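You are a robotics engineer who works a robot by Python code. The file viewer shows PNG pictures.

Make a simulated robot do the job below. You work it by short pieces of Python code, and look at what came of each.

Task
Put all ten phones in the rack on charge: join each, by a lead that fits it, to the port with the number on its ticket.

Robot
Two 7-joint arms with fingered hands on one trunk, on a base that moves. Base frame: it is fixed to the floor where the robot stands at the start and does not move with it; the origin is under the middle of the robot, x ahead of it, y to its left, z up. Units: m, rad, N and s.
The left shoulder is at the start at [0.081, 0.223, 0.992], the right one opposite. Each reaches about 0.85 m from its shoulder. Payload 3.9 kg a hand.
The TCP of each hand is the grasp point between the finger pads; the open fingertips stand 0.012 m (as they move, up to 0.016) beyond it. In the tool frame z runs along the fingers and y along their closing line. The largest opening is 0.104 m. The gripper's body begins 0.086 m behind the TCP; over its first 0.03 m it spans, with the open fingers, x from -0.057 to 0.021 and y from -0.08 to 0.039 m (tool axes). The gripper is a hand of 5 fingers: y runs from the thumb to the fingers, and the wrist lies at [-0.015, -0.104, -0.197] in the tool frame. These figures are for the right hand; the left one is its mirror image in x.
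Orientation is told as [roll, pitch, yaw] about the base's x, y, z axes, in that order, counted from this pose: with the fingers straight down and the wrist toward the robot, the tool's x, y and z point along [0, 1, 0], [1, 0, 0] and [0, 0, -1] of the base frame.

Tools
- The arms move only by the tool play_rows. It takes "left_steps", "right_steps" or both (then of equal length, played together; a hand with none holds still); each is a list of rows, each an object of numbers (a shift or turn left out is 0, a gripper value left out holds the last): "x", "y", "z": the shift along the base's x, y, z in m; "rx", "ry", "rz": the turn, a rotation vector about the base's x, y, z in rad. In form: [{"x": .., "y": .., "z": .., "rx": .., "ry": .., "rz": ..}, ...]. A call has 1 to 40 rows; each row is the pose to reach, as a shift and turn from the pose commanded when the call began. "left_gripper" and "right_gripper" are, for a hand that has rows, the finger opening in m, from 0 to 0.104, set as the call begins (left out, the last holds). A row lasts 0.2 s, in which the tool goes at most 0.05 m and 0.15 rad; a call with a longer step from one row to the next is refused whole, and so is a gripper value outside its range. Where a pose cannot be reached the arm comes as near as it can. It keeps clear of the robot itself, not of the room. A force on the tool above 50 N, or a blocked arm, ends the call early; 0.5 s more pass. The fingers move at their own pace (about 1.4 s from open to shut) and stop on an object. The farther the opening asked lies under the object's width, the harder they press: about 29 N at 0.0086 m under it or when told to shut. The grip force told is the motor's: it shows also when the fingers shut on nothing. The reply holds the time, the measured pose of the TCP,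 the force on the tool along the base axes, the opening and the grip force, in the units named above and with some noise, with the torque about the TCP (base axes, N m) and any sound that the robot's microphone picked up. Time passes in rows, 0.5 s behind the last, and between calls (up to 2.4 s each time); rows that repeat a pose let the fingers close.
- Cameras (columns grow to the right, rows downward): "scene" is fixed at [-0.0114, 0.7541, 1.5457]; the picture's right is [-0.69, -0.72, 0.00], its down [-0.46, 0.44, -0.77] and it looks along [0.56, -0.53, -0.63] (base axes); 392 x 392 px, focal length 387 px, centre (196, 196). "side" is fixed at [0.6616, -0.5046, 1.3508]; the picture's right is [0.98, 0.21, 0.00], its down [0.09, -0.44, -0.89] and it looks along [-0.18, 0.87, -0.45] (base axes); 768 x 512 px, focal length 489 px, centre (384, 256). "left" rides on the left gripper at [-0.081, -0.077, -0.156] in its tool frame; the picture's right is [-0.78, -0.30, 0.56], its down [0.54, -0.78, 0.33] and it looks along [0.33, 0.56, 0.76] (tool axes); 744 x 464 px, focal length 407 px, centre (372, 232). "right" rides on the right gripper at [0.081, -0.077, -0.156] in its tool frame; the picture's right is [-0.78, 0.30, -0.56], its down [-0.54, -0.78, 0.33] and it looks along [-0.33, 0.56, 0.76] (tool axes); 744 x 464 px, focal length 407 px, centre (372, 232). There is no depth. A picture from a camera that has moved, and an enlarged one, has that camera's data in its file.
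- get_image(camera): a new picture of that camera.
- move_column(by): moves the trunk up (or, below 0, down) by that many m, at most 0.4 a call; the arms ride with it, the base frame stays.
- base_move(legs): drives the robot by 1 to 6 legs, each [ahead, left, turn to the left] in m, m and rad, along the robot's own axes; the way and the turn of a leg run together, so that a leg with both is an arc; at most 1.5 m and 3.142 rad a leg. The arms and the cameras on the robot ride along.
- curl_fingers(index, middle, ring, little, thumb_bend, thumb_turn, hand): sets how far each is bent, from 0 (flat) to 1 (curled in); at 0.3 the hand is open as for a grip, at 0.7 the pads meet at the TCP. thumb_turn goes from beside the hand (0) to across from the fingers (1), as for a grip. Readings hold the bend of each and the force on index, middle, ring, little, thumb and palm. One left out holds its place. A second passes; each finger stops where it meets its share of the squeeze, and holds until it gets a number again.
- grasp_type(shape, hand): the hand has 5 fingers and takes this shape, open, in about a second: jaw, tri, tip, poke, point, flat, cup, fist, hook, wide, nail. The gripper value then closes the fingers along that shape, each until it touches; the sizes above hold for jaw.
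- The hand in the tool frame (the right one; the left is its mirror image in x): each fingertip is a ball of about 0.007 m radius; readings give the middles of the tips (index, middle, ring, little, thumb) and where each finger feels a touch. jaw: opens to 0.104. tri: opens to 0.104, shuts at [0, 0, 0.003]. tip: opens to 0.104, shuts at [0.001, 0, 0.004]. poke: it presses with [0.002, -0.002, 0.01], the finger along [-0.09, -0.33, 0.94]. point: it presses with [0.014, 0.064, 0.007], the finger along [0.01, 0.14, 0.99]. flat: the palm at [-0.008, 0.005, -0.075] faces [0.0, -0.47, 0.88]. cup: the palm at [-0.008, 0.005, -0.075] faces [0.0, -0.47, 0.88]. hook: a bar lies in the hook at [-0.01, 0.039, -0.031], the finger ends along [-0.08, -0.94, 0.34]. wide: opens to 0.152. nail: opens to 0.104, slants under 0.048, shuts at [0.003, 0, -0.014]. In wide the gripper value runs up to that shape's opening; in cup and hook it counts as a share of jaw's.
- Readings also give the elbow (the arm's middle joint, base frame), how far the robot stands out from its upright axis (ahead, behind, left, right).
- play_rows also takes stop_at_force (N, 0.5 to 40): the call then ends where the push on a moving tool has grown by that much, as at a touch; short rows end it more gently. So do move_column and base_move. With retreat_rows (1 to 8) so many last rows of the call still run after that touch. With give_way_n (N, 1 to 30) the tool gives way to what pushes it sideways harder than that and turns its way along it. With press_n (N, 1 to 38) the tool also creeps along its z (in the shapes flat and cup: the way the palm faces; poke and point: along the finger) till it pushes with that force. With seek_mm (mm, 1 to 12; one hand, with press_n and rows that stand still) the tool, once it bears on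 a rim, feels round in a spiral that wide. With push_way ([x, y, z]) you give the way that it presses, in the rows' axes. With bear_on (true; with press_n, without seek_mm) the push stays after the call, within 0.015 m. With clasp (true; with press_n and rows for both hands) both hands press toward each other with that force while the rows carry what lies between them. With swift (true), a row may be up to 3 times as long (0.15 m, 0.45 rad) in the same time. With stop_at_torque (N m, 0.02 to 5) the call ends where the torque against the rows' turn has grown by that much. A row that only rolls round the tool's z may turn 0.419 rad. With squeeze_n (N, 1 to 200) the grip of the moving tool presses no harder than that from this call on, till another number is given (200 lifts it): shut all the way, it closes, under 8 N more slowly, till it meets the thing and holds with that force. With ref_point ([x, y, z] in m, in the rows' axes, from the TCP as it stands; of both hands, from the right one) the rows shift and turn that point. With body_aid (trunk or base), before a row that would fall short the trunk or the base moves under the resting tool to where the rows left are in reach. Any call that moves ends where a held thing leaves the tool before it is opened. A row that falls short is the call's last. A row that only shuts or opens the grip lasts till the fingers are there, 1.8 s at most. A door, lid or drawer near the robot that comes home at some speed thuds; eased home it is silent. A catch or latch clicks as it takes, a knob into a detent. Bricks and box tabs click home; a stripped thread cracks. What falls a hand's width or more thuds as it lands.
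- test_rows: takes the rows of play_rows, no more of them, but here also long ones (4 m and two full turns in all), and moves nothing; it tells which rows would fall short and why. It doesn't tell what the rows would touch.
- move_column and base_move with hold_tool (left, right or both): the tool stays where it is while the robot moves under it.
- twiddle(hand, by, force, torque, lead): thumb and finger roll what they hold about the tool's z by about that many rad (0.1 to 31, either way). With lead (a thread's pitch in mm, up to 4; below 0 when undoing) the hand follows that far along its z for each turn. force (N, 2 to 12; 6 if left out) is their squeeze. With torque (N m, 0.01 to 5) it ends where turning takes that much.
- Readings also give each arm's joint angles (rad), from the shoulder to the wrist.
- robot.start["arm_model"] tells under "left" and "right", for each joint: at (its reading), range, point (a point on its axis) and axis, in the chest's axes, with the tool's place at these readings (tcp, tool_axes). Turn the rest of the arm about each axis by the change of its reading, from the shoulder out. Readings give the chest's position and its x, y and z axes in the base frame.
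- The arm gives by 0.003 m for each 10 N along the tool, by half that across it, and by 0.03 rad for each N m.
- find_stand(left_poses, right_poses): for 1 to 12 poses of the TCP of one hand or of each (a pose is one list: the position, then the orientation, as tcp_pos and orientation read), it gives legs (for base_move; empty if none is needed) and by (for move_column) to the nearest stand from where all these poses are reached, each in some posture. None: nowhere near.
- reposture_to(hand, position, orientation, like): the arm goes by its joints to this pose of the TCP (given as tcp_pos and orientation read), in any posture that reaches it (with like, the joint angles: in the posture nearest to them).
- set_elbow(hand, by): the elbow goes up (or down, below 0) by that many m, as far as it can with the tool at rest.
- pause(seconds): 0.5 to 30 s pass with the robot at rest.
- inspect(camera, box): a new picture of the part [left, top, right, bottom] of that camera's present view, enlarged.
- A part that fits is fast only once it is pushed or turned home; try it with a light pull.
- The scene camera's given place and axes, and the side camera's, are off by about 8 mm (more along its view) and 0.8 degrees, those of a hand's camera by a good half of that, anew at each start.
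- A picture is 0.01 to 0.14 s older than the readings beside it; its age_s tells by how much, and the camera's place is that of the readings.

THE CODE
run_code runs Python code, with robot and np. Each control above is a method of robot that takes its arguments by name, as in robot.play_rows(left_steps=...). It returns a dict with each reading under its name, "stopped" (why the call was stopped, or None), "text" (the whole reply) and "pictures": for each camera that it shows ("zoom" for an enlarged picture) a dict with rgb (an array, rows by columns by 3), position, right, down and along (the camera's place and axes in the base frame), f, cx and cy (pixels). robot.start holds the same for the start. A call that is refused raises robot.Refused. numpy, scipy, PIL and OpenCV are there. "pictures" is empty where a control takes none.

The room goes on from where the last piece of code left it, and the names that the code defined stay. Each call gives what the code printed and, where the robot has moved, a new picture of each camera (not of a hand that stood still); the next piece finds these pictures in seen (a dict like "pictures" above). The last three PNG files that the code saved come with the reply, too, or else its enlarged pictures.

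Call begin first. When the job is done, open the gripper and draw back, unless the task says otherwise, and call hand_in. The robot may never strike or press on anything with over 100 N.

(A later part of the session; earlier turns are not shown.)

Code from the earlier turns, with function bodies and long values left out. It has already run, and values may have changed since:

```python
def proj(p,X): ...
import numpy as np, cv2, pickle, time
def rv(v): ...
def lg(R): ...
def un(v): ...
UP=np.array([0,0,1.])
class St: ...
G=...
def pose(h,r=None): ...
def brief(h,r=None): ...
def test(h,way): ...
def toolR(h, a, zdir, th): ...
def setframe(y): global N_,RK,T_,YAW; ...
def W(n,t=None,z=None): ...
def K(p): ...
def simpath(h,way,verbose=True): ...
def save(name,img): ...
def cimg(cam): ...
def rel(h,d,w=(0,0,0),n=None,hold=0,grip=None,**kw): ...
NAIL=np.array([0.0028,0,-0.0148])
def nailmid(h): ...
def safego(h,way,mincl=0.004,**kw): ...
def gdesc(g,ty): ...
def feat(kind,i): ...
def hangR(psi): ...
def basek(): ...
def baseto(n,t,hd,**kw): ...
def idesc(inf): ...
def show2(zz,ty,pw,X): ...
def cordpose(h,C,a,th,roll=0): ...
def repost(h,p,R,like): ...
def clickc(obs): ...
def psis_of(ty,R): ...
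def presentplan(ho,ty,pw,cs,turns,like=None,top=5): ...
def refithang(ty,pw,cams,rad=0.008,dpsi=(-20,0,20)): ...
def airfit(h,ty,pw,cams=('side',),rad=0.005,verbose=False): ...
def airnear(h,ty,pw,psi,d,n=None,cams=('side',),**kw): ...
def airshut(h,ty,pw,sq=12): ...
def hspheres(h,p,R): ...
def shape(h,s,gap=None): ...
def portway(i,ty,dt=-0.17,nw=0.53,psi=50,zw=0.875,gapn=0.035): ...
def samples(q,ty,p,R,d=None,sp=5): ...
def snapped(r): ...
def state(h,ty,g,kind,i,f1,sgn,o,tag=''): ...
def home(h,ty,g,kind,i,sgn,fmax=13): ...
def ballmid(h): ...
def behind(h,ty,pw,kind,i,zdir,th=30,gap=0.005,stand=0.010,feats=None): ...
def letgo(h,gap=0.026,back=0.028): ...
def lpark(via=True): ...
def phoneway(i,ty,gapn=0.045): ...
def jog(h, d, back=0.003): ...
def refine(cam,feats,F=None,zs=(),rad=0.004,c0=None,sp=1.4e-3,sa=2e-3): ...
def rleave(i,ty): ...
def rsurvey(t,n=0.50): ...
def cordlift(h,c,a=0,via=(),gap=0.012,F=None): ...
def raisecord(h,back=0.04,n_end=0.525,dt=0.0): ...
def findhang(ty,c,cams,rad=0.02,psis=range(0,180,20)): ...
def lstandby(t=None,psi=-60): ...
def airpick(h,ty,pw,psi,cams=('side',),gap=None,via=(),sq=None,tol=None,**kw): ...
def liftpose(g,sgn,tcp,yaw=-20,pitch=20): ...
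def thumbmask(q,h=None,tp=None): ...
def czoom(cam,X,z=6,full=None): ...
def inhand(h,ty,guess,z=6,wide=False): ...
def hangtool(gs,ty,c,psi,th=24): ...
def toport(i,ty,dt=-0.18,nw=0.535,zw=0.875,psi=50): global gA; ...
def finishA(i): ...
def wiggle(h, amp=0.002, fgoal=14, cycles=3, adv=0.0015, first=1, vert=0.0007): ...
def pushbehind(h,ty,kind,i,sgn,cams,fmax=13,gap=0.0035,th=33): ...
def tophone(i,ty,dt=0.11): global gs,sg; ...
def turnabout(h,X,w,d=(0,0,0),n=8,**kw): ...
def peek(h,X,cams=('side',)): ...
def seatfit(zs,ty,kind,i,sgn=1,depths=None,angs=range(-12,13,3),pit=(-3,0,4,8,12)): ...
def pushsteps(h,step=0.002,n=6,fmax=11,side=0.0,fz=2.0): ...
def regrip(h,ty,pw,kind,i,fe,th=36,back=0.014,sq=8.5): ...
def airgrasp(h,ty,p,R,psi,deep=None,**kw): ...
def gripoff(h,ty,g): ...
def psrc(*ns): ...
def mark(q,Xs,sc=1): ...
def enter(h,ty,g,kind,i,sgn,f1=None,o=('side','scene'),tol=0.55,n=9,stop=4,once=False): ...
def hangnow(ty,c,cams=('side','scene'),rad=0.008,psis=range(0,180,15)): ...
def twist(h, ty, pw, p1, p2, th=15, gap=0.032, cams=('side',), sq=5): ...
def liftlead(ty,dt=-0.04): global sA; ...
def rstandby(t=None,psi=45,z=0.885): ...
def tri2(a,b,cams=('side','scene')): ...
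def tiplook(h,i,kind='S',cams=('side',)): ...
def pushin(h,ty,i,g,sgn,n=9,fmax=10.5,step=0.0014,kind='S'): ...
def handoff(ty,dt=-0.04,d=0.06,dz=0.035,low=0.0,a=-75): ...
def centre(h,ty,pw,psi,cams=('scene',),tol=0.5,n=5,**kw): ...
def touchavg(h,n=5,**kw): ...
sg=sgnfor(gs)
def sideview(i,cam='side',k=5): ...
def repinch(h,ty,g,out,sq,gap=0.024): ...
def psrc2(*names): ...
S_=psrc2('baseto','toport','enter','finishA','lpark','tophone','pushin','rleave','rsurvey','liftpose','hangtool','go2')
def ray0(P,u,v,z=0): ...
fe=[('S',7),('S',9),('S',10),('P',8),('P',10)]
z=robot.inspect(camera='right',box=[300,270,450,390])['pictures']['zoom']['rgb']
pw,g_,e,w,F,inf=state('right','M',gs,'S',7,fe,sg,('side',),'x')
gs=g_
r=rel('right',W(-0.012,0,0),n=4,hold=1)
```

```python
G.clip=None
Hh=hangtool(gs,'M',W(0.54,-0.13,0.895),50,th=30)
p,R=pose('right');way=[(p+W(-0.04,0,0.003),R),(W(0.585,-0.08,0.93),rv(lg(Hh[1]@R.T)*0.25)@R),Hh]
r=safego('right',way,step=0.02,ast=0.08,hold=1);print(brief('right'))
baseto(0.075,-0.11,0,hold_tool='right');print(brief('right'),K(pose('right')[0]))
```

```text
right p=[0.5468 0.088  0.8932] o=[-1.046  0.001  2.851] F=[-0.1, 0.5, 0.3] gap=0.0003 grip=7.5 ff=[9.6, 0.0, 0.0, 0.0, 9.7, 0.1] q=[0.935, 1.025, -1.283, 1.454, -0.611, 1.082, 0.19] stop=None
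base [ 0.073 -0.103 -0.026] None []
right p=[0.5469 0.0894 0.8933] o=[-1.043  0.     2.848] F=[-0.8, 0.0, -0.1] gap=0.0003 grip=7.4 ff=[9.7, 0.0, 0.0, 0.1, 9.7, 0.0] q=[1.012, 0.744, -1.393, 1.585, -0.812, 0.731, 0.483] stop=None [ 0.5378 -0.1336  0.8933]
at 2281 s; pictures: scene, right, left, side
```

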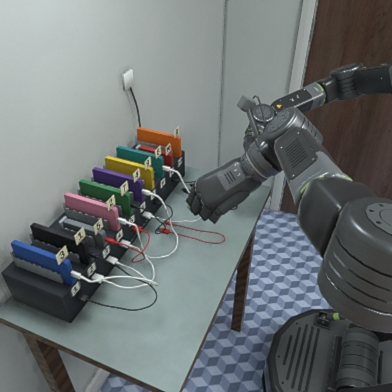

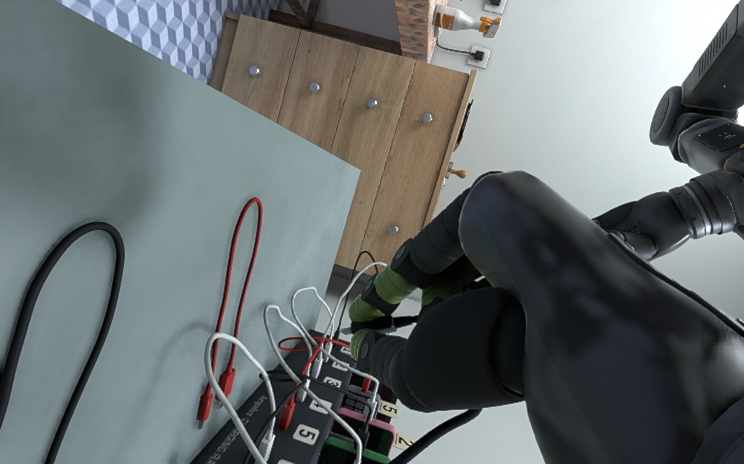

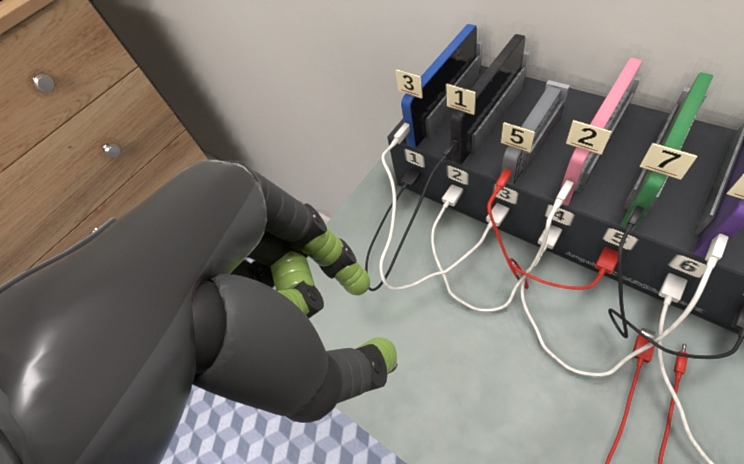

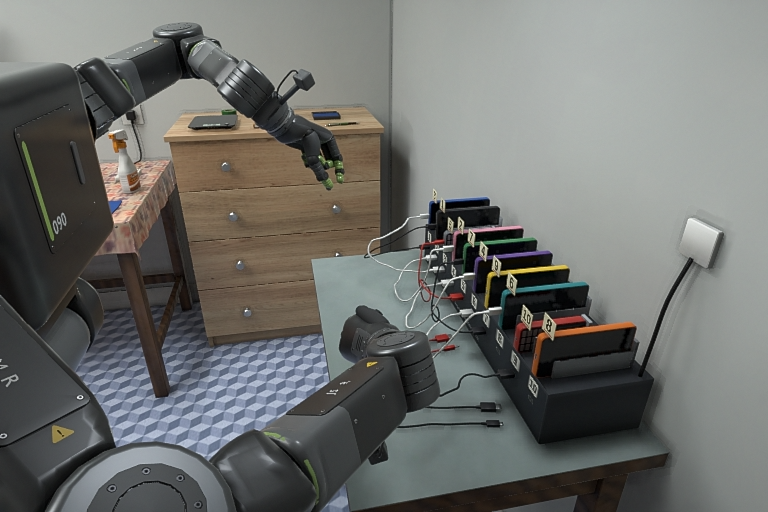

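```python
lstandby(t=0.03);print(brief('left'),K(pose('left')[0]))
b=robot.inspect(camera='scene',box=[180,140,280,240])['pictures']['zoom']['rgb'];save('b.png',cv2.resize(b,(784,784),interpolation=cv2.INTER_CUBIC))
```

```text
left p=[0.4388 0.2207 0.9701] o=[ 0.907 -0.004 -2.208] F=[0.1, -0.8, 0.1] gap=0.0333 grip=0.0 ff=[0.1, 0.1, 0.1, 0.0, 0.1, 0.0] q=[1.482, 1.012, -1.785, 1.724, -0.534, 1.002, 0.412] stop=None [0.4903 0.0297 0.9701]
at 2288 s; pictures: scene, left, side, b.png
```

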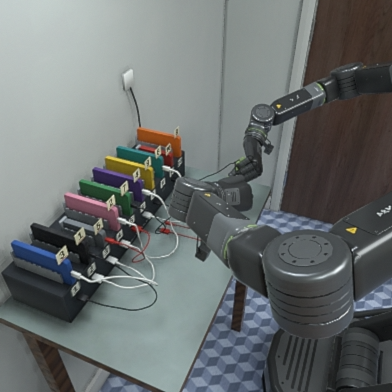

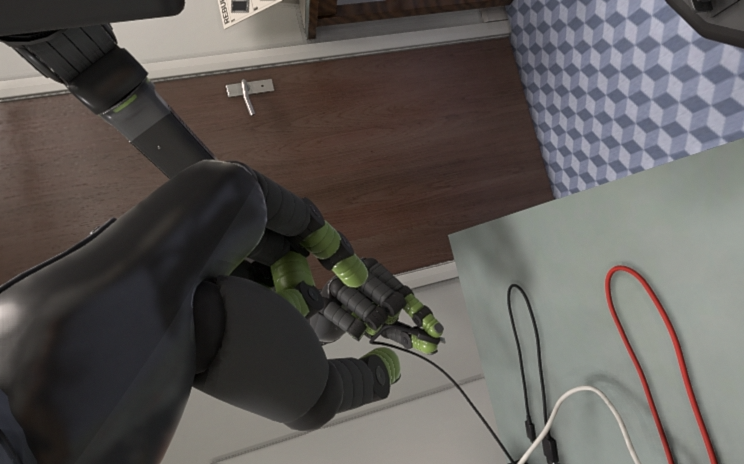

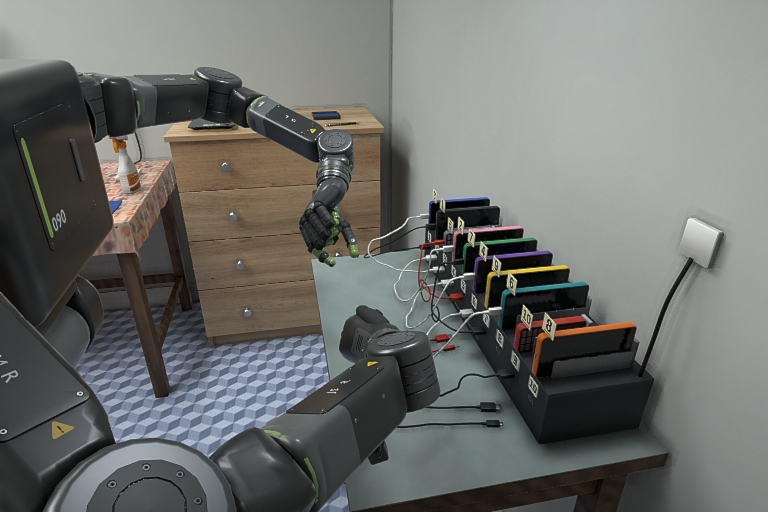

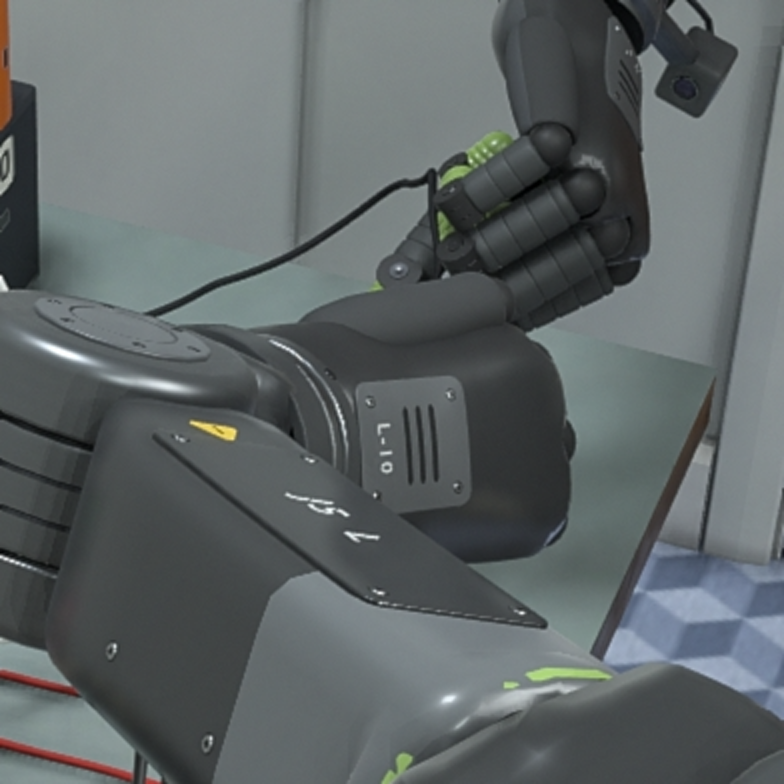

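```python
ql=czoom('left',W(0.57,-0.16,0.93),z=3);qs_=czoom('scene',W(0.57,-0.16,0.93),z=5)
print(ql['rgb'].shape,qs_['rgb'].shape,ql['f'],qs_['f'])
save('a.png',cv2.resize(ql['rgb'],None,fx=1.5,fy=1.5,interpolation=cv2.INTER_CUBIC));save('b.png',cv2.resize(qs_['rgb'],None,fx=2,fy=2,interpolation=cv2.INTER_CUBIC))
pt,Rt=pose('right');pp=pt+Rt@gs[0];Rp=Rt@gs[1];print(K(pp),K(Rp[:,0]))
for q in (ql,qs_):print(proj(q,np.array([pp,pp-Rp[:,0]*0.02,pp-Rp[:,0]*0.06])))
```

```text
(464, 744, 3) (392, 392, 3) 1219.2 1945.9
[ 0.5449 -0.1284  0.8864] [ 0.4311  0.0633 -0.9001]
[[517.1135 126.0653]
 [451.3135 112.6046]
 [317.7772  85.2873]]
[[214.6918 300.4618]
 [231.8913 277.0167]
 [267.5728 228.3781]]
at 2288 s; pictures: a.png, b.png
```

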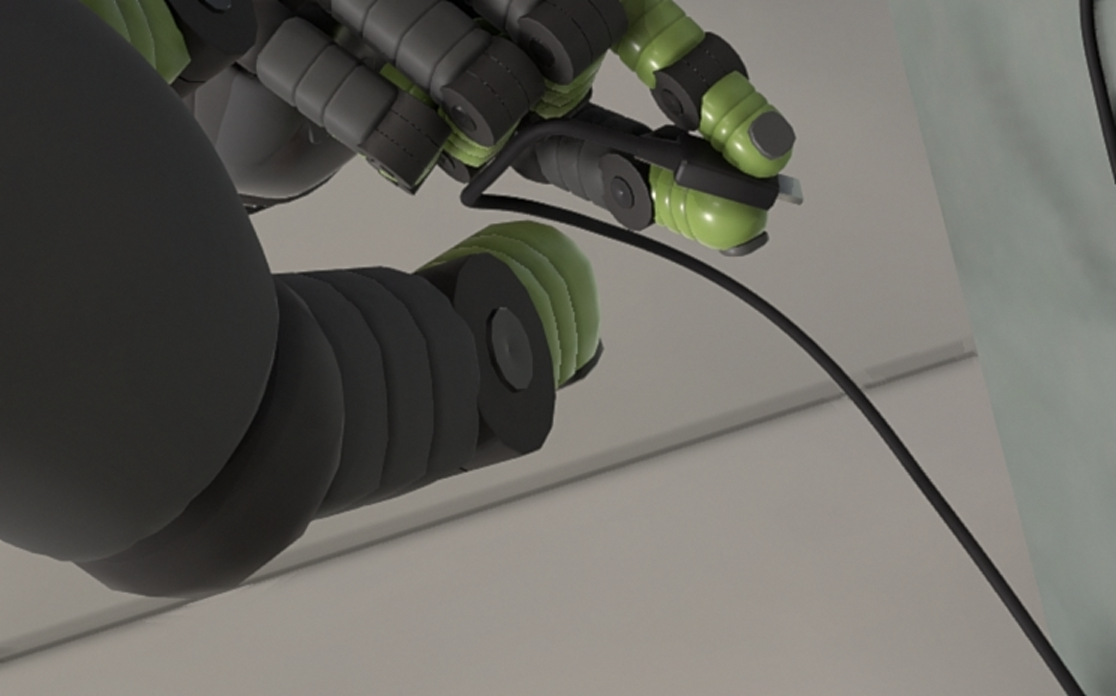

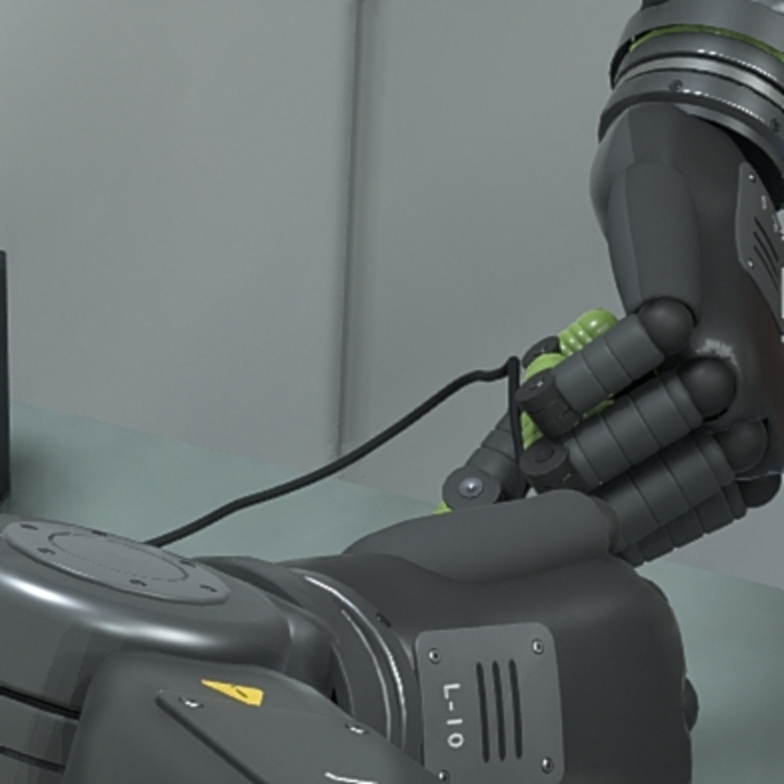

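```python
def rayq(q,u,v):
    return np.array(q['position']),un(np.array(q['along'])+np.array(q['right'])*(u-q['cx'])/q['f']+np.array(q['down'])*(v-q['cy'])/q['f'])
def closest(o1,d1,o2,d2):
    A=np.array([d1,-d2]).T;s=np.linalg.lstsq(A,o2-o1,rcond=None)[0];a,b=o1+d1*s[0],o2+d2*s[1];return (a+b)/2,np.linalg.norm(a-b)
def dens(P,n=20):
    P=np.array(P,float);return np.vstack([np.linspace(P[i],P[i+1],n,endpoint=False) for i in range(len(P)-1)]+[P[-1:]])
def tricurve(q1,P1,q2,P2):
    D=dens(P2);out=[]
    for u,v in P1:
        o1,d1=rayq(q1,u,v);c=[closest(o1,d1,*rayq(q2,a,b)) for a,b in D];e=np.array([x[1] for x in c])
        loc=[i for i in range(len(e)) if e[i]<=e[max(0,i-1)] and e[i]<=e[min(len(e)-1,i+1)] and e[i]<0.004]
        print(np.round([u,v]),[(np.round(K(c[i][0]),4).tolist(),round(e[i]*1000,1)) for i in loc]);out.append([c[i][0] for i in loc])
    return out
P1=np.array([(520,140),(470,198),(510,204),(560,213),(620,232),(680,258),(780,320),(880,425),(1000,580)])/1.5
P2=np.array([(522,480),(515,420),(513,362),(495,372),(470,378),(440,395),(400,425),(330,468),(240,503),(150,543)])/2
o=tricurve(ql,P1,qs_,P2)
```

```text
[347.  93.] [([0.5243, -0.1374, 0.9318], np.float64(0.1))]
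[313. 132.] [([0.5382, -0.1709, 0.9392], np.float64(0.1))]
[340. 136.] [([0.5451, -0.1887, 0.9283], np.float64(0.1))]
[373. 142.] [([0.5528, -0.2033, 0.9149], np.float64(0.1))]
[413. 155.] [([0.5649, -0.2221, 0.898], np.float64(0.1))]
[453. 172.] [([0.5773, -0.2324, 0.8824], np.float64(0.1))]
[520. 213.] [([0.597, -0.2263, 0.8629], np.float64(0.0))]
[587. 283.] [([0.6213, -0.2058, 0.8513], np.float64(0.5))]
[667. 387.] [([0.6498, -0.1764, 0.8431], np.float64(0.6))]
at 2288 s; pictures: none, as the robot has not moved
```

```python
safego('left',[(W(0.49,0.12,1.0),pose('left')[1])],hold=0)
baseto(0.075,-0.25,0)
Hh=hangtool(gs,'M',W(0.535,-0.275,0.885),45,th=30)
r=safego('right',[Hh],step=0.015,ast=0.08,hold=2);print(brief('right'),K(pose('right')[0]))
qa=czoom('side',W(0.58,-0.22,0.90),z=4);qb=czoom('scene',W(0.58,-0.22,0.90),z=5);ql=czoom('left',W(0.58,-0.22,0.90),z=2)
save('a.png',cv2.resize(qa['rgb'],None,fx=1.5,fy=1.5,interpolation=cv2.INTER_CUBIC));save('b.png',cv2.resize(qb['rgb'],None,fx=2,fy=2,interpolation=cv2.INTER_CUBIC));save('c.png',cv2.resize(ql['rgb'],None,fx=1.5,fy=1.5,interpolation=cv2.INTER_CUBIC))
```

```text
base [ 0.076 -0.252 -0.084] None []
right p=[ 0.6    -0.0468  0.8824] o=[-1.05   0.004  2.767] F=[0.13, 0.11, 0.02] gap=0.0003 grip=7.5 ff=[9.8, 0.0, 0.1, 0.0, 9.7, 0.0] q=[0.972, 0.77, -1.414, 1.646, -0.845, 0.597, 0.513] stop=None [ 0.5329 -0.2797  0.8824]
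at 2293 s; pictures: scene, right, left, side, a.png, b.png, c.png
```

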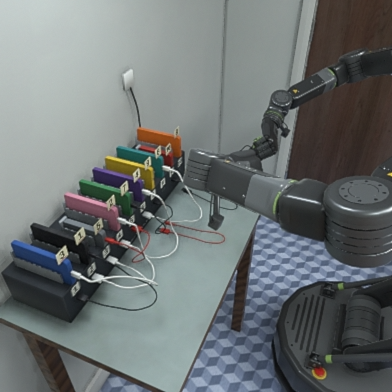

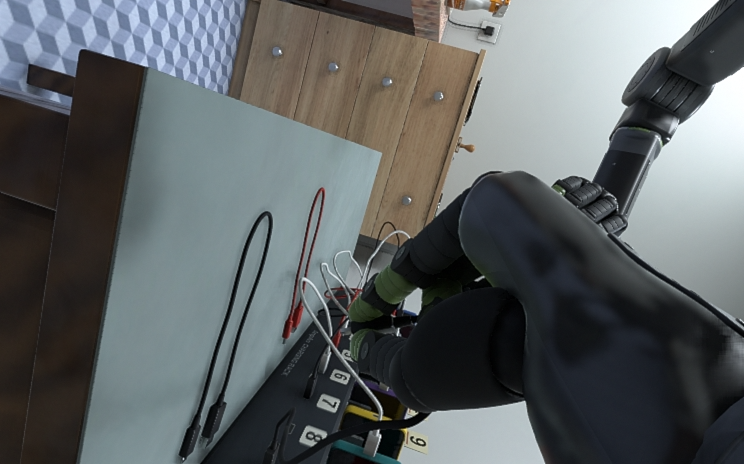

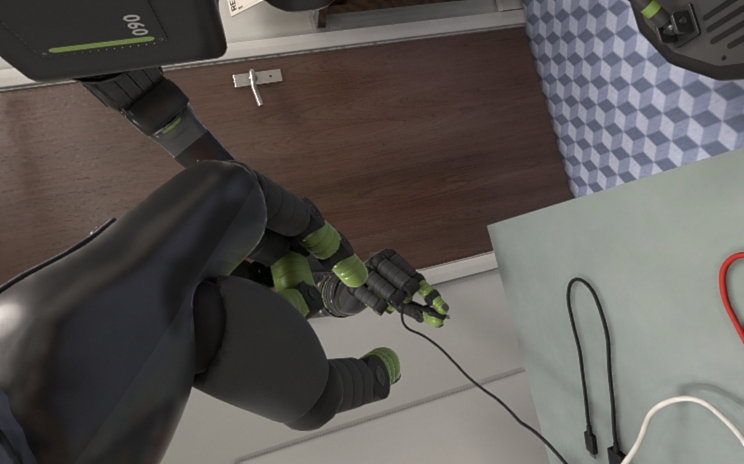

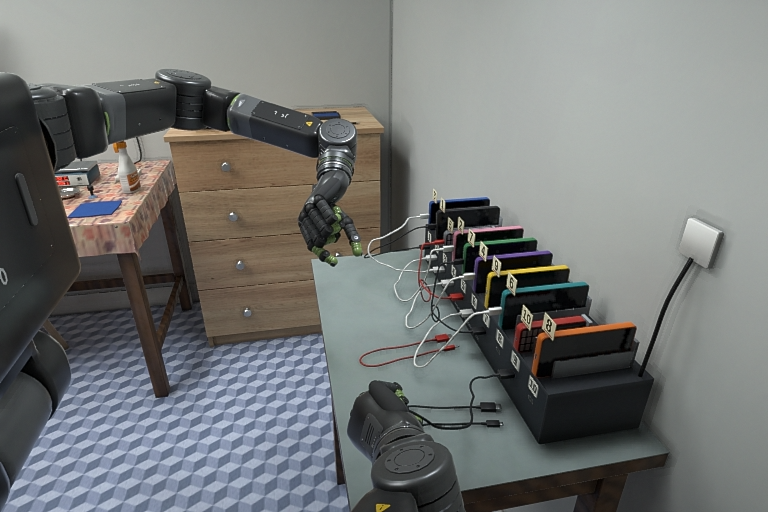

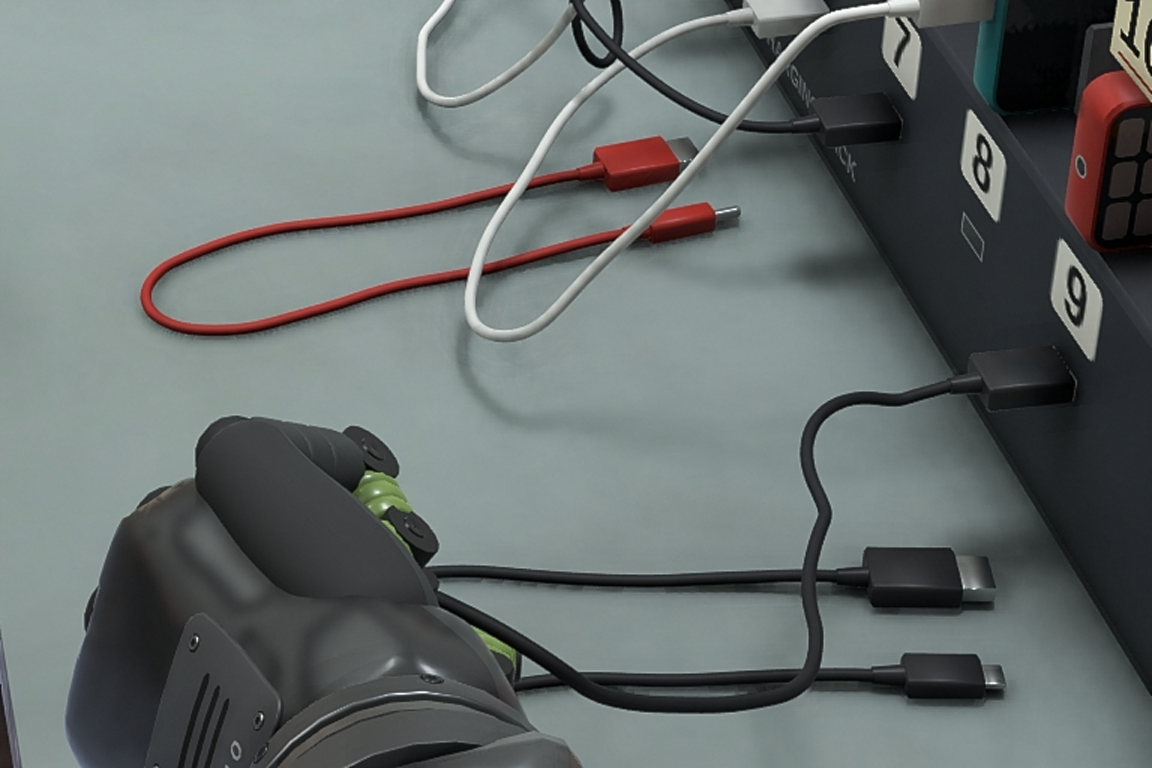

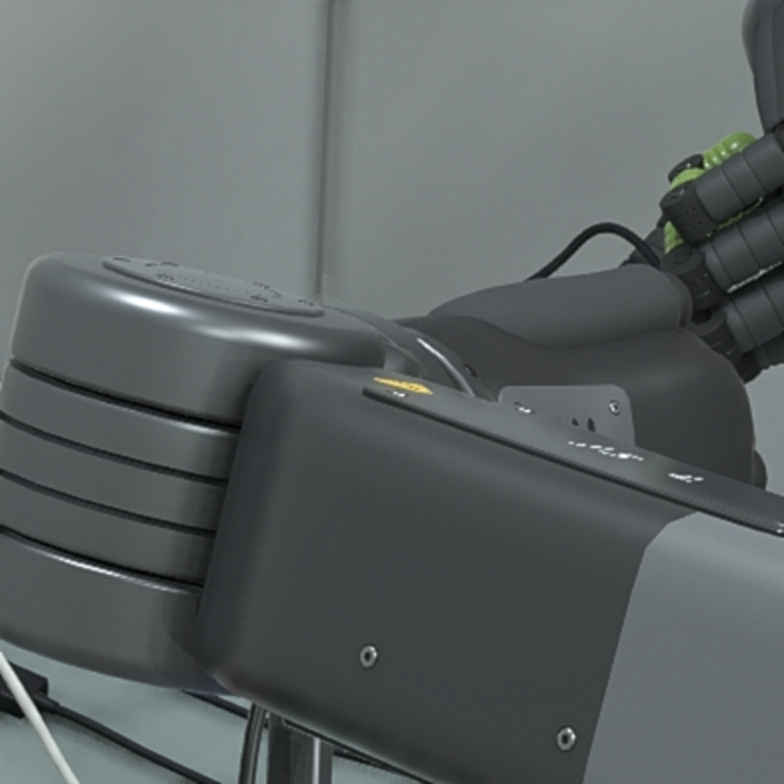

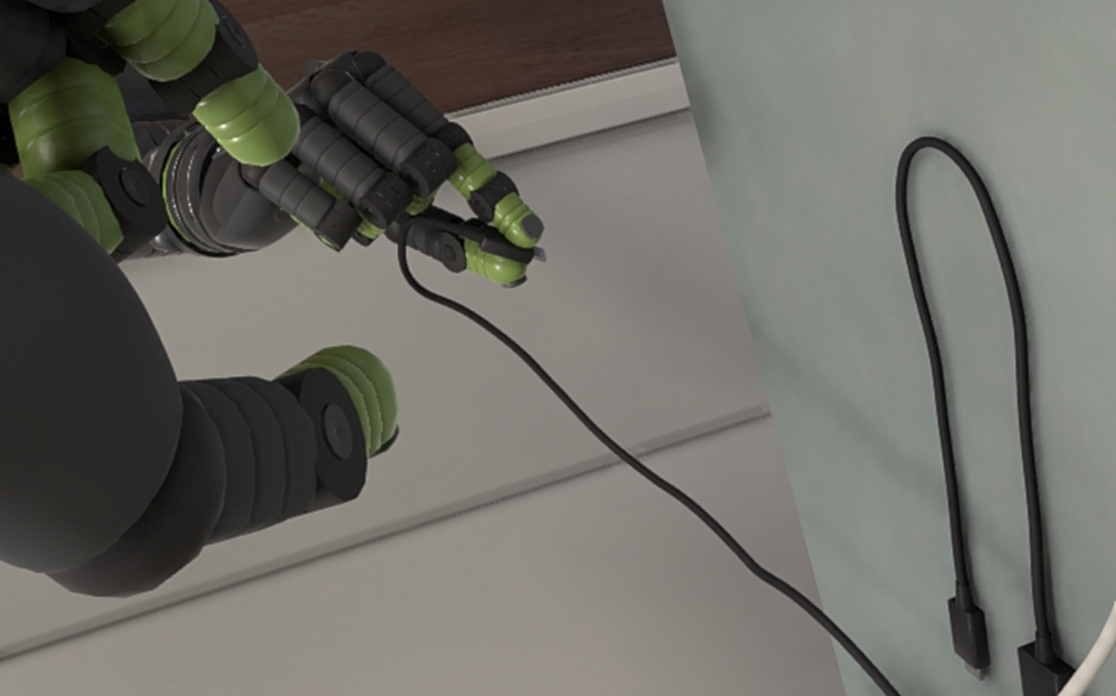

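```python
P1=np.array([(440,598),(500,630),(560,670),(600,695),(660,705),(730,705),(790,690),(812,660),(808,590),(824,510),(806,450),(850,398)])/1.5
P2=np.array([(440,225),(412,222),(402,245),(408,280),(430,297),(470,315),(520,350),(580,415),(640,468),(700,512),(760,572),(810,607),(890,692)])/1.5
o=tricurve(qa,P1,ql,P2)
pt,Rt=pose('right');pp=pt+Rt@gs[0];Rp=Rt@gs[1];print(K(pp),K(pp-Rp[:,0]*0.02),K(Rp[:,0]))
print(np.round(K(pt+Rt@np.array(G.r['right_fingertips'][4])),4))
```

```text
[293. 399.] [([0.5281, -0.2982, 0.9186], np.float64(0.1))]
[333. 420.] [([0.5381, -0.3075, 0.917], np.float64(0.2))]
[373. 447.] [([0.5487, -0.3142, 0.9108], np.float64(0.1))]
[400. 463.] [([0.5581, -0.3122, 0.9001], np.float64(0.0))]
[440. 470.] [([0.5746, -0.3031, 0.8847], np.float64(0.1))]
[487. 470.] [([0.593, -0.2964, 0.8741], np.float64(0.0))]
[527. 460.] [([0.611, -0.2862, 0.8646], np.float64(0.0))]
[541. 440.] [([0.6214, -0.2734, 0.8586], np.float64(0.2))]
[539. 393.] [([0.6302, -0.2482, 0.8537], np.float64(0.2))]
[549. 340.] [([0.6464, -0.2177, 0.8475], np.float64(0.1))]
[537. 300.] [([0.651, -0.1938, 0.8448], np.float64(0.3))]
[567. 265.] [([0.6699, -0.1732, 0.8396], np.float64(3.0))]
[ 0.54   -0.2753  0.8756] [ 0.5311 -0.2759  0.8935] [ 0.4418  0.0302 -0.8966]
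[ 0.5421 -0.283   0.8845]
at 2293 s; pictures: none, as the robot has not moved
```

```python
baseto(0.075,-0.30,0)
Hh=hangtool(gs,'M',W(0.575,-0.375,0.885),60,th=30)
r=safego('right',[Hh],step=0.01,ast=0.06,hold=2);print(brief('right'),K(pose('right')[0]))
# left hand up to a look-out over the cord
Rl=toolR('left',hangR(-90),-UP,0)
way=[(W(0.54,-0.10,1.05),rv(lg(Rl@pose('left')[1].T)*0.6)@pose('left')[1]),(W(0.60,-0.22,1.03),Rl)]
print(test('left',way)[:80]);res=simpath('left',way);print(np.round(res.min(0),3))
qa=czoom('side',W(0.62,-0.29,0.88),z=3);save('a.png',cv2.resize(qa['rgb'],None,fx=1.5,fy=1.5,interpolation=cv2.INTER_CUBIC))
```

```text
base [ 0.079 -0.301  0.203] None []
right p=[ 0.675  -0.1219  0.8826] o=[-1.046 -0.003  3.023] F=[0.02, 0.12, -0.24] gap=0.0003 grip=7.5 ff=[9.8, 0.0, 0.0, 0.0, 9.7, 0.0] q=[1.028, 0.661, -1.325, 1.218, -0.719, 1.148, 0.237] stop=None [ 0.5722 -0.3783  0.8826]
left hand would fall short: row 9, 10 (row 9: joint 5, 7 at its end (1 is at the
sim maxerr 0.228 minmarg 0.05 clear 0.120 other 0.172 [ 0.71 -0.13 -0.27  1.9  -2.81  1.88  2.95]
[0.    0.05  0.12  0.172]
at 2297 s; pictures: scene, right, left, side, a.png
```

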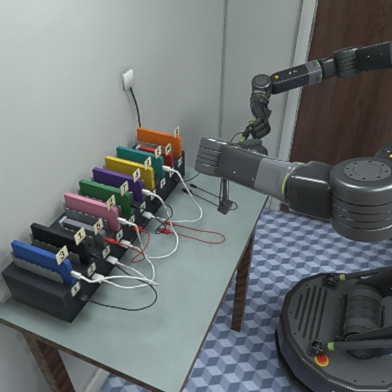

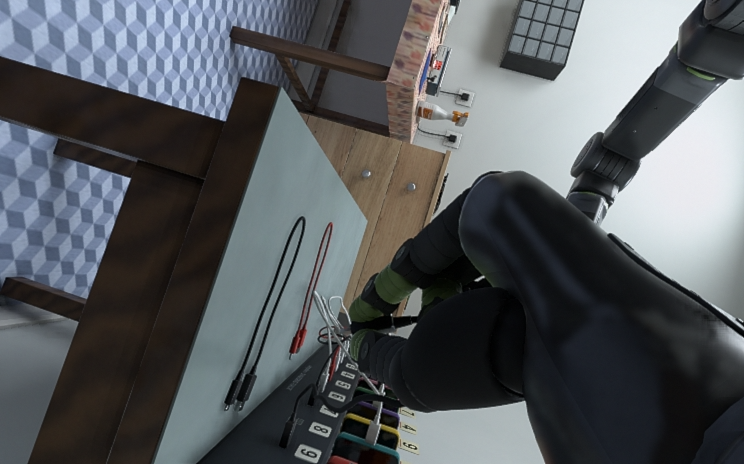

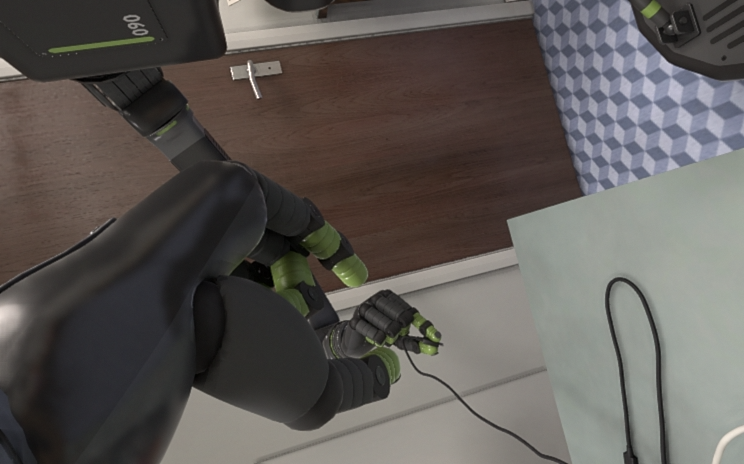

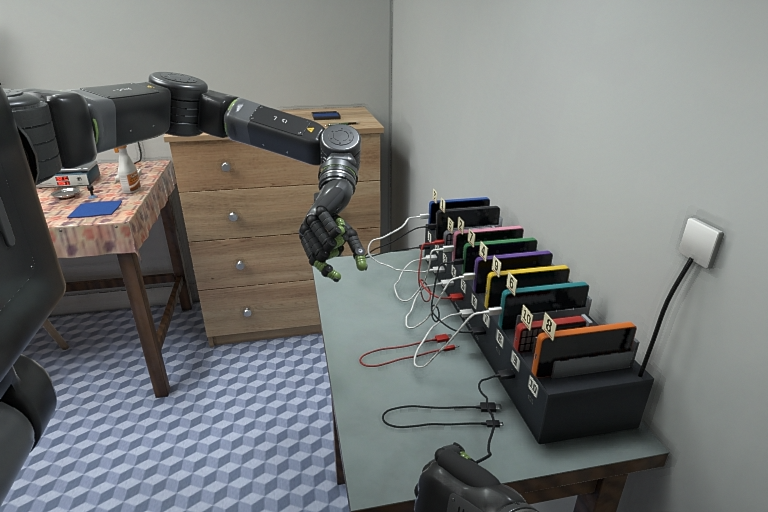

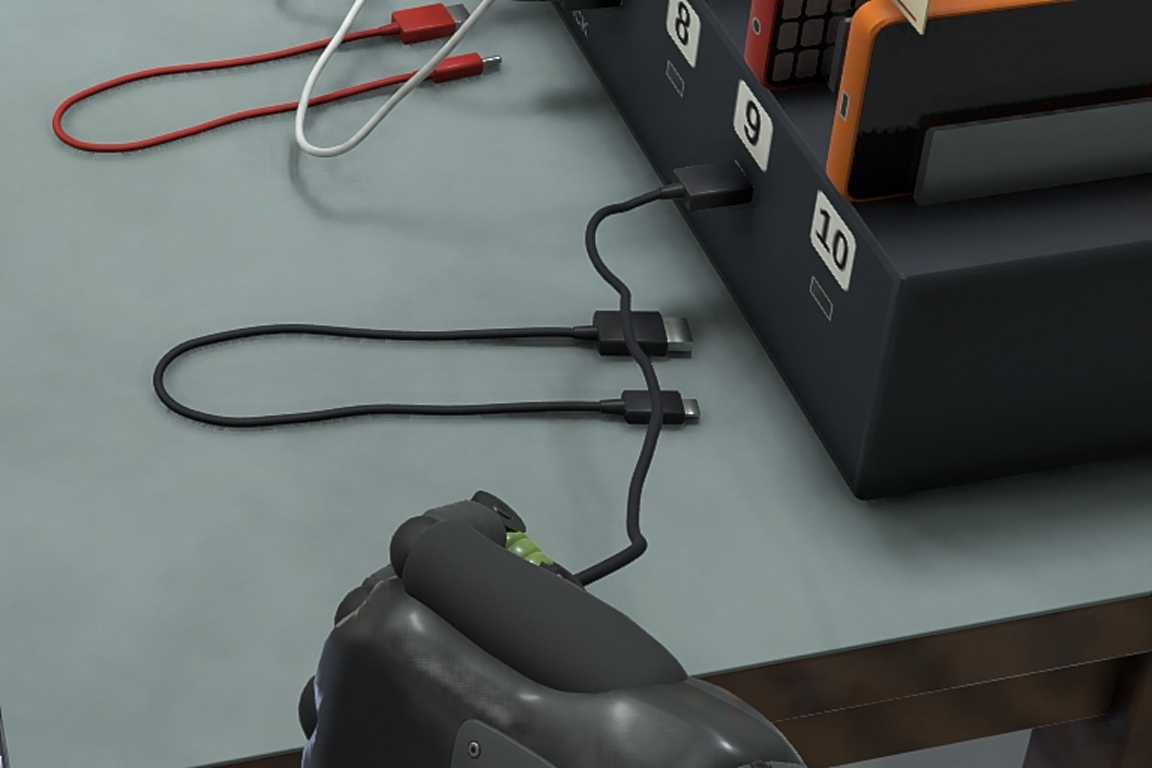

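```python
ql=czoom('left',W(0.61,-0.32,0.88),z=3);save('c.png',cv2.resize(ql['rgb'],None,fx=1.5,fy=1.5,interpolation=cv2.INTER_CUBIC))
p0,R0=pose('left')
for a in (-100,-80,-60,-40):
  for th in (0,20,40):
    Rl=toolR('left',hangR(a),-UP,th)
    way=[(W(0.54,-0.12,1.05),rv(lg(Rl@R0.T)*0.6)@R0),(W(0.60,-0.28,1.0),Rl),(W(0.61,-0.32,0.885),Rl)]
    print(a,th,end=' ');res=simpath('left',way)
```

```text
-100 0 sim maxerr 0.127 minmarg 0.05 clear 0.095 other 0.041 [ 1.49  0.24 -1.87  1.5  -2.32  1.03 -1.74]
-100 20 sim maxerr 0.225 minmarg 0.05 clear 0.081 other 0.042 [ 1.31  0.43 -1.65  1.54 -2.32  0.79 -1.8 ]
-100 40 sim maxerr 0.251 minmarg 0.05 clear 0.072 other 0.041 [ 1.14  0.53 -1.5   1.49 -2.12  0.48 -1.97]
-80 0 sim maxerr 0.000 minmarg 0.17 clear 0.092 other 0.033 [ 1.54  0.12 -1.94  1.44 -2.25  1.22 -1.39]
-80 20 sim maxerr 0.087 minmarg 0.05 clear 0.087 other 0.038 [ 1.36  0.36 -1.74  1.6  -2.52  1.04 -1.28]
-80 40 sim maxerr 0.209 minmarg 0.05 clear 0.082 other 0.038 [ 0.95  0.49 -1.31  1.66 -2.74  0.82 -1.38]
-60 0 sim maxerr 0.000 minmarg 0.20 clear 0.086 other 0.027 [ 1.57 -0.   -1.99  1.3  -2.11  1.38 -1.13]
-60 20 sim maxerr 0.000 minmarg 0.13 clear 0.086 other 0.031 [ 1.49  0.21 -1.92  1.57 -2.44  1.24 -0.83]
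-60 40 sim maxerr 0.018 minmarg 0.05 clear 0.087 other 0.035 [ 1.34  0.38 -1.88  1.71 -2.81  1.1  -0.53]
-40 0 sim maxerr 0.000 minmarg 0.16 clear 0.087 other 0.023 [ 1.55 -0.12 -2.    1.1  -1.96  1.53 -0.95]
-40 20 sim maxerr 0.000 minmarg 0.30 clear 0.093 other 0.025 [ 1.56  0.04 -2.03  1.45 -2.24  1.4  -0.52]
-40 40 sim maxerr 0.000 minmarg 0.22 clear 0.095 other 0.027 [ 1.49  0.15 -2.08  1.64 -2.64  1.37 -0.13]
at 2297 s; pictures: c.png
```

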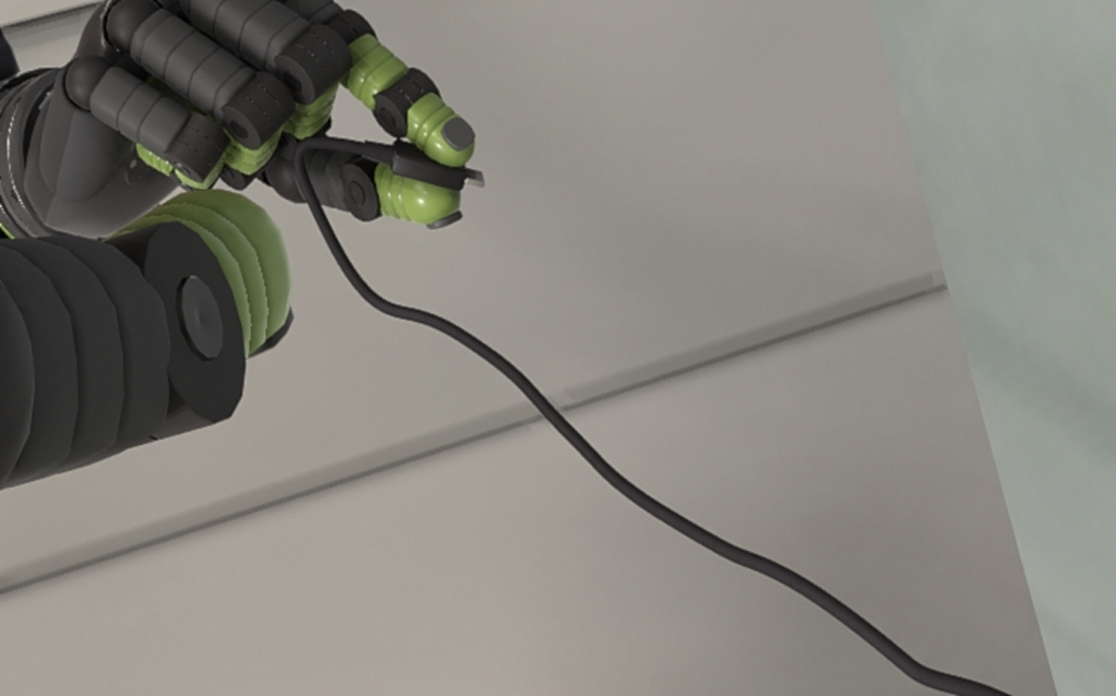

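```python
P2=np.array([(580,580),(610,566),(640,547),(634,525),(635,490),(648,450),(656,410),(650,375),(630,335),(626,295),(590,240),(610,208)])/1.5
P1=np.array([(305,180),(340,260),(385,308),(430,320),(470,345),(520,380),(570,435),(620,485),(720,548),(780,575),(920,675)])/1.5
o=tricurve(ql,P1,qa,P2)
pt,Rt=pose('right');pp=pt+Rt@gs[0];Rp=Rt@gs[1];print(K(pp),K(pp-Rp[:,0]*0.02),K(Rp[:,0]))
print(np.round(K(pt+Rt@np.array(G.r['right_fingertips'][4])),4))
```

```text
[203. 120.] []
[227. 173.] [([0.5906, -0.3791, 0.9135], np.float64(0.1))]
[257. 205.] [([0.6033, -0.3689, 0.9071], np.float64(0.0))]
[287. 213.] [([0.6074, -0.3612, 0.8979], np.float64(0.0))]
[313. 230.] [([0.6122, -0.3479, 0.8929], np.float64(0.0))]
[347. 253.] [([0.6194, -0.3338, 0.8866], np.float64(0.1))]
[380. 290.] [([0.6297, -0.3184, 0.8826], np.float64(0.1))]
[413. 323.] [([0.6383, -0.3036, 0.8787], np.float64(0.0))]
[480. 365.] [([0.6473, -0.2784, 0.8688], np.float64(0.0))]
[520. 383.] [([0.6509, -0.2663, 0.862], np.float64(0.0))]
[613. 450.] [([0.6606, -0.2319, 0.8538], np.float64(0.0))]
[ 0.5678 -0.3685  0.8836] [ 0.5827 -0.3804  0.8775] [-0.7434  0.5941  0.3072]
[ 0.568  -0.3755  0.8739]
at 2297 s; pictures: none, as the robot has not moved
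```

```python
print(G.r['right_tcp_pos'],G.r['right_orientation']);print(pose('right'));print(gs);_=psrc2('pose','upd','czoom')
```

```text
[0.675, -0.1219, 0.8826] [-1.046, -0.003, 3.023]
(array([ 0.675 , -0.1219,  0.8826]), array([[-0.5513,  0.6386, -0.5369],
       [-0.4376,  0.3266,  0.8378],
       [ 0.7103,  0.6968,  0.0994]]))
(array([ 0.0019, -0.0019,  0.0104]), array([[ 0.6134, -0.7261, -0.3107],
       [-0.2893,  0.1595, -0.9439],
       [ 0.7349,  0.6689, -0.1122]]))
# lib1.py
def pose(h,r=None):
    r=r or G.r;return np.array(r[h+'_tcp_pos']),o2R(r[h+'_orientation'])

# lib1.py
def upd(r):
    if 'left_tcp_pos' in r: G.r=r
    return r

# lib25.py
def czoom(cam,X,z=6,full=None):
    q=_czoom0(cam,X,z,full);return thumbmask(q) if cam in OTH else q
at 2297 s; pictures: none, as the robot has not moved
```

```python
txt=open('/workdir/runs/start0/lib1.py').read();print([l for l in txt.splitlines() if l.startswith('R0') or ';R0=' in l or ' R0=' in l][:3])
R0=np.array([[0,1,0],[1,0,0],[0,0,-1.]]).T
print(pose('right')[1][:,2])
import types,dis
def gl(code,acc):
    for ins in dis.get_instructions(code):
        if ins.opname=='LOAD_GLOBAL':acc.add(ins.argval)
    for c_ in code.co_consts:
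        if isinstance(c_,types.CodeType):gl(c_,acc)
acc=set()
for k_,v_ in list(globals().items()):
    if isinstance(v_,types.FunctionType) and v_.__globals__ is globals():gl(v_.__code__,acc)
GLOB=sorted(k_ for k_ in acc if k_ in globals() and not callable(globals()[k_]) and not isinstance(globals()[k_],types.ModuleType));print(GLOB)
```

```text
['R0=np.array([[0,1,0],[1,0,0],[0,0,-1.]]).T']
[ 0.1009  0.8595 -0.501 ]
['BALL', 'BOX', 'CAL', 'CAMN', 'Cc', 'DATA', 'DEFS', 'DIM', 'G', 'HSN', 'HST', 'NAIL', 'NF', 'N_', 'OBS', 'OTH', 'PD', 'PORT', 'R0', 'R2', 'RK', 'SG', 'SOCK', 'STD', 'TC', 'TYPE', 'T_', 'UP', 'V', 'YAW', 'ZT', '_AM', 'b0', 'cR0', 'cp0', 'gA', 'gs', 'keys', 'p2', 'pA', 'rng', 'robot', 'sA', 'sg']
at 2297 s; pictures: none, as the robot has not moved
```

```python
baseto(0.085,-0.21,0,hold_tool='right');print(brief('right'),K(pose('right')[0]))
pl_,Rl0=pose('left');print(K(pl_))
Cq=W(0.614,-0.344,0.891)
for a in (-115,-100,-85):
  for th in (0,15):
    Rl=toolR('left',hangR(a),-UP,th);pg=Cq-Rl@nailmid('left')-UP*0.004
    way=[(W(0.54,-0.10,1.05),rv(lg(Rl@Rl0.T)*0.6)@Rl0),(pg+W(0,0.04,0.11),Rl),(pg,Rl)]
    print(a,th,end=' ');res=simpath('left',way)
print(nailmid('left'),NAIL)
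```

```text
base [ 0.079 -0.212  0.203] None []
right p=[ 0.6753 -0.1221  0.8828] o=[-1.045  0.001  3.019] F=[0.0, 0.2, 0.6] gap=0.0003 grip=7.4 ff=[9.8, 0.0, 0.0, 0.1, 9.7, 0.1] q=[1.004, 0.792, -1.281, 1.157, -0.677, 1.316, 0.133] stop=None [ 0.5724 -0.3786  0.8828]
[0.4937 0.0107 1.0008]
-115 0 sim maxerr 0.160 minmarg 0.05 clear 0.084 other 0.031 [ 0.62 -0.33 -0.52  1.3  -2.81  1.27  2.95]
-115 15 sim maxerr 0.098 minmarg 0.05 clear 0.084 other 0.030 [ 0.6  -0.35 -0.3   1.24 -2.81  1.24  2.95]
-100 0 sim maxerr 0.259 minmarg 0.05 clear 0.084 other 0.026 [ 0.49 -0.35 -0.49  1.44 -2.81  1.26  2.95]
-100 15 sim maxerr 0.184 minmarg 0.05 clear 0.086 other 0.026 [ 0.47 -0.35 -0.29  1.39 -2.81  1.18  2.95]
-85 0 sim maxerr 0.353 minmarg 0.05 clear 0.085 other 0.018 [ 0.35 -0.35 -0.45  1.56 -2.81  1.23  2.95]
-85 15 sim maxerr 0.267 minmarg 0.05 clear 0.086 other 0.021 [ 0.32 -0.35 -0.23  1.52 -2.81  1.1   2.95]
[-0.0028  0.     -0.0148] [ 0.0028  0.     -0.0148]
at 2300 s; pictures: scene, left, side
```

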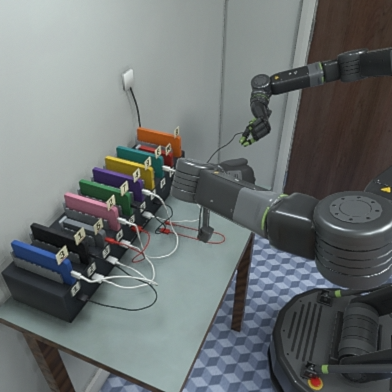

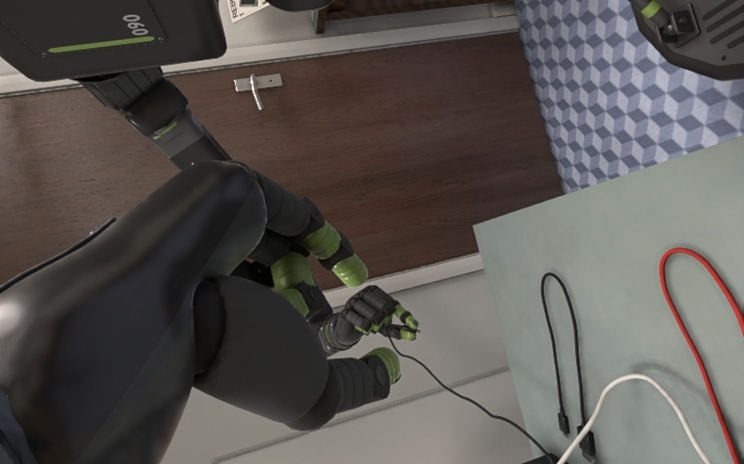

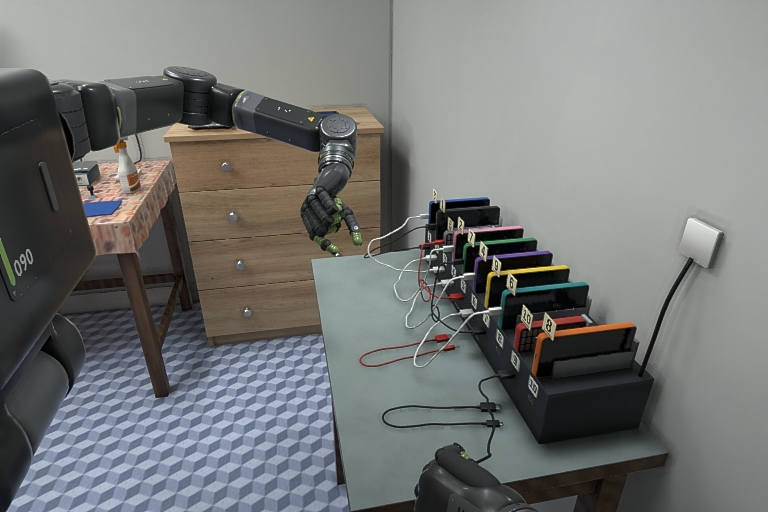

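```python
Rpk=toolR('left',N_*0.8-T_*0.6,-UP,25)
for a in (-115,-100,-85):
  for th in (0,15):
    Rl=toolR('left',hangR(a),-UP,th);pg=Cq-Rl@nailmid('left')-UP*0.004
    way=[(W(0.53,-0.02,1.05),Rpk),(W(0.58,-0.18,1.03),toolR('left',hangR(-60),-UP,5)),(pg+W(0,0.04,0.11),Rl),(pg,Rl)]
    print(a,th,end=' ');res=simpath('left',way)
```

```text
-115 0 sim maxerr 0.000 minmarg 0.23 clear 0.084 other 0.031 [ 1.46 -0.03 -1.88  1.2  -2.2   0.86 -2.  ]
-115 15 sim maxerr 0.000 minmarg 0.23 clear 0.084 other 0.030 [ 1.39  0.08 -1.79  1.21 -2.09  0.68 -2.07]
-100 0 sim maxerr 0.000 minmarg 0.23 clear 0.084 other 0.026 [ 1.47 -0.1  -1.91  1.18 -2.24  1.02 -1.72]
-100 15 sim maxerr 0.000 minmarg 0.23 clear 0.086 other 0.026 [ 1.39  0.05 -1.81  1.27 -2.32  0.84 -1.64]
-85 0 sim maxerr 0.000 minmarg 0.21 clear 0.085 other 0.018 [ 1.48 -0.19 -1.94  1.1  -2.2   1.17 -1.5 ]
-85 15 sim maxerr 0.000 minmarg 0.23 clear 0.086 other 0.021 [ 1.43 -0.03 -1.87  1.27 -2.37  1.01 -1.31]
at 2300 s; pictures: none, as the robot has not moved
```

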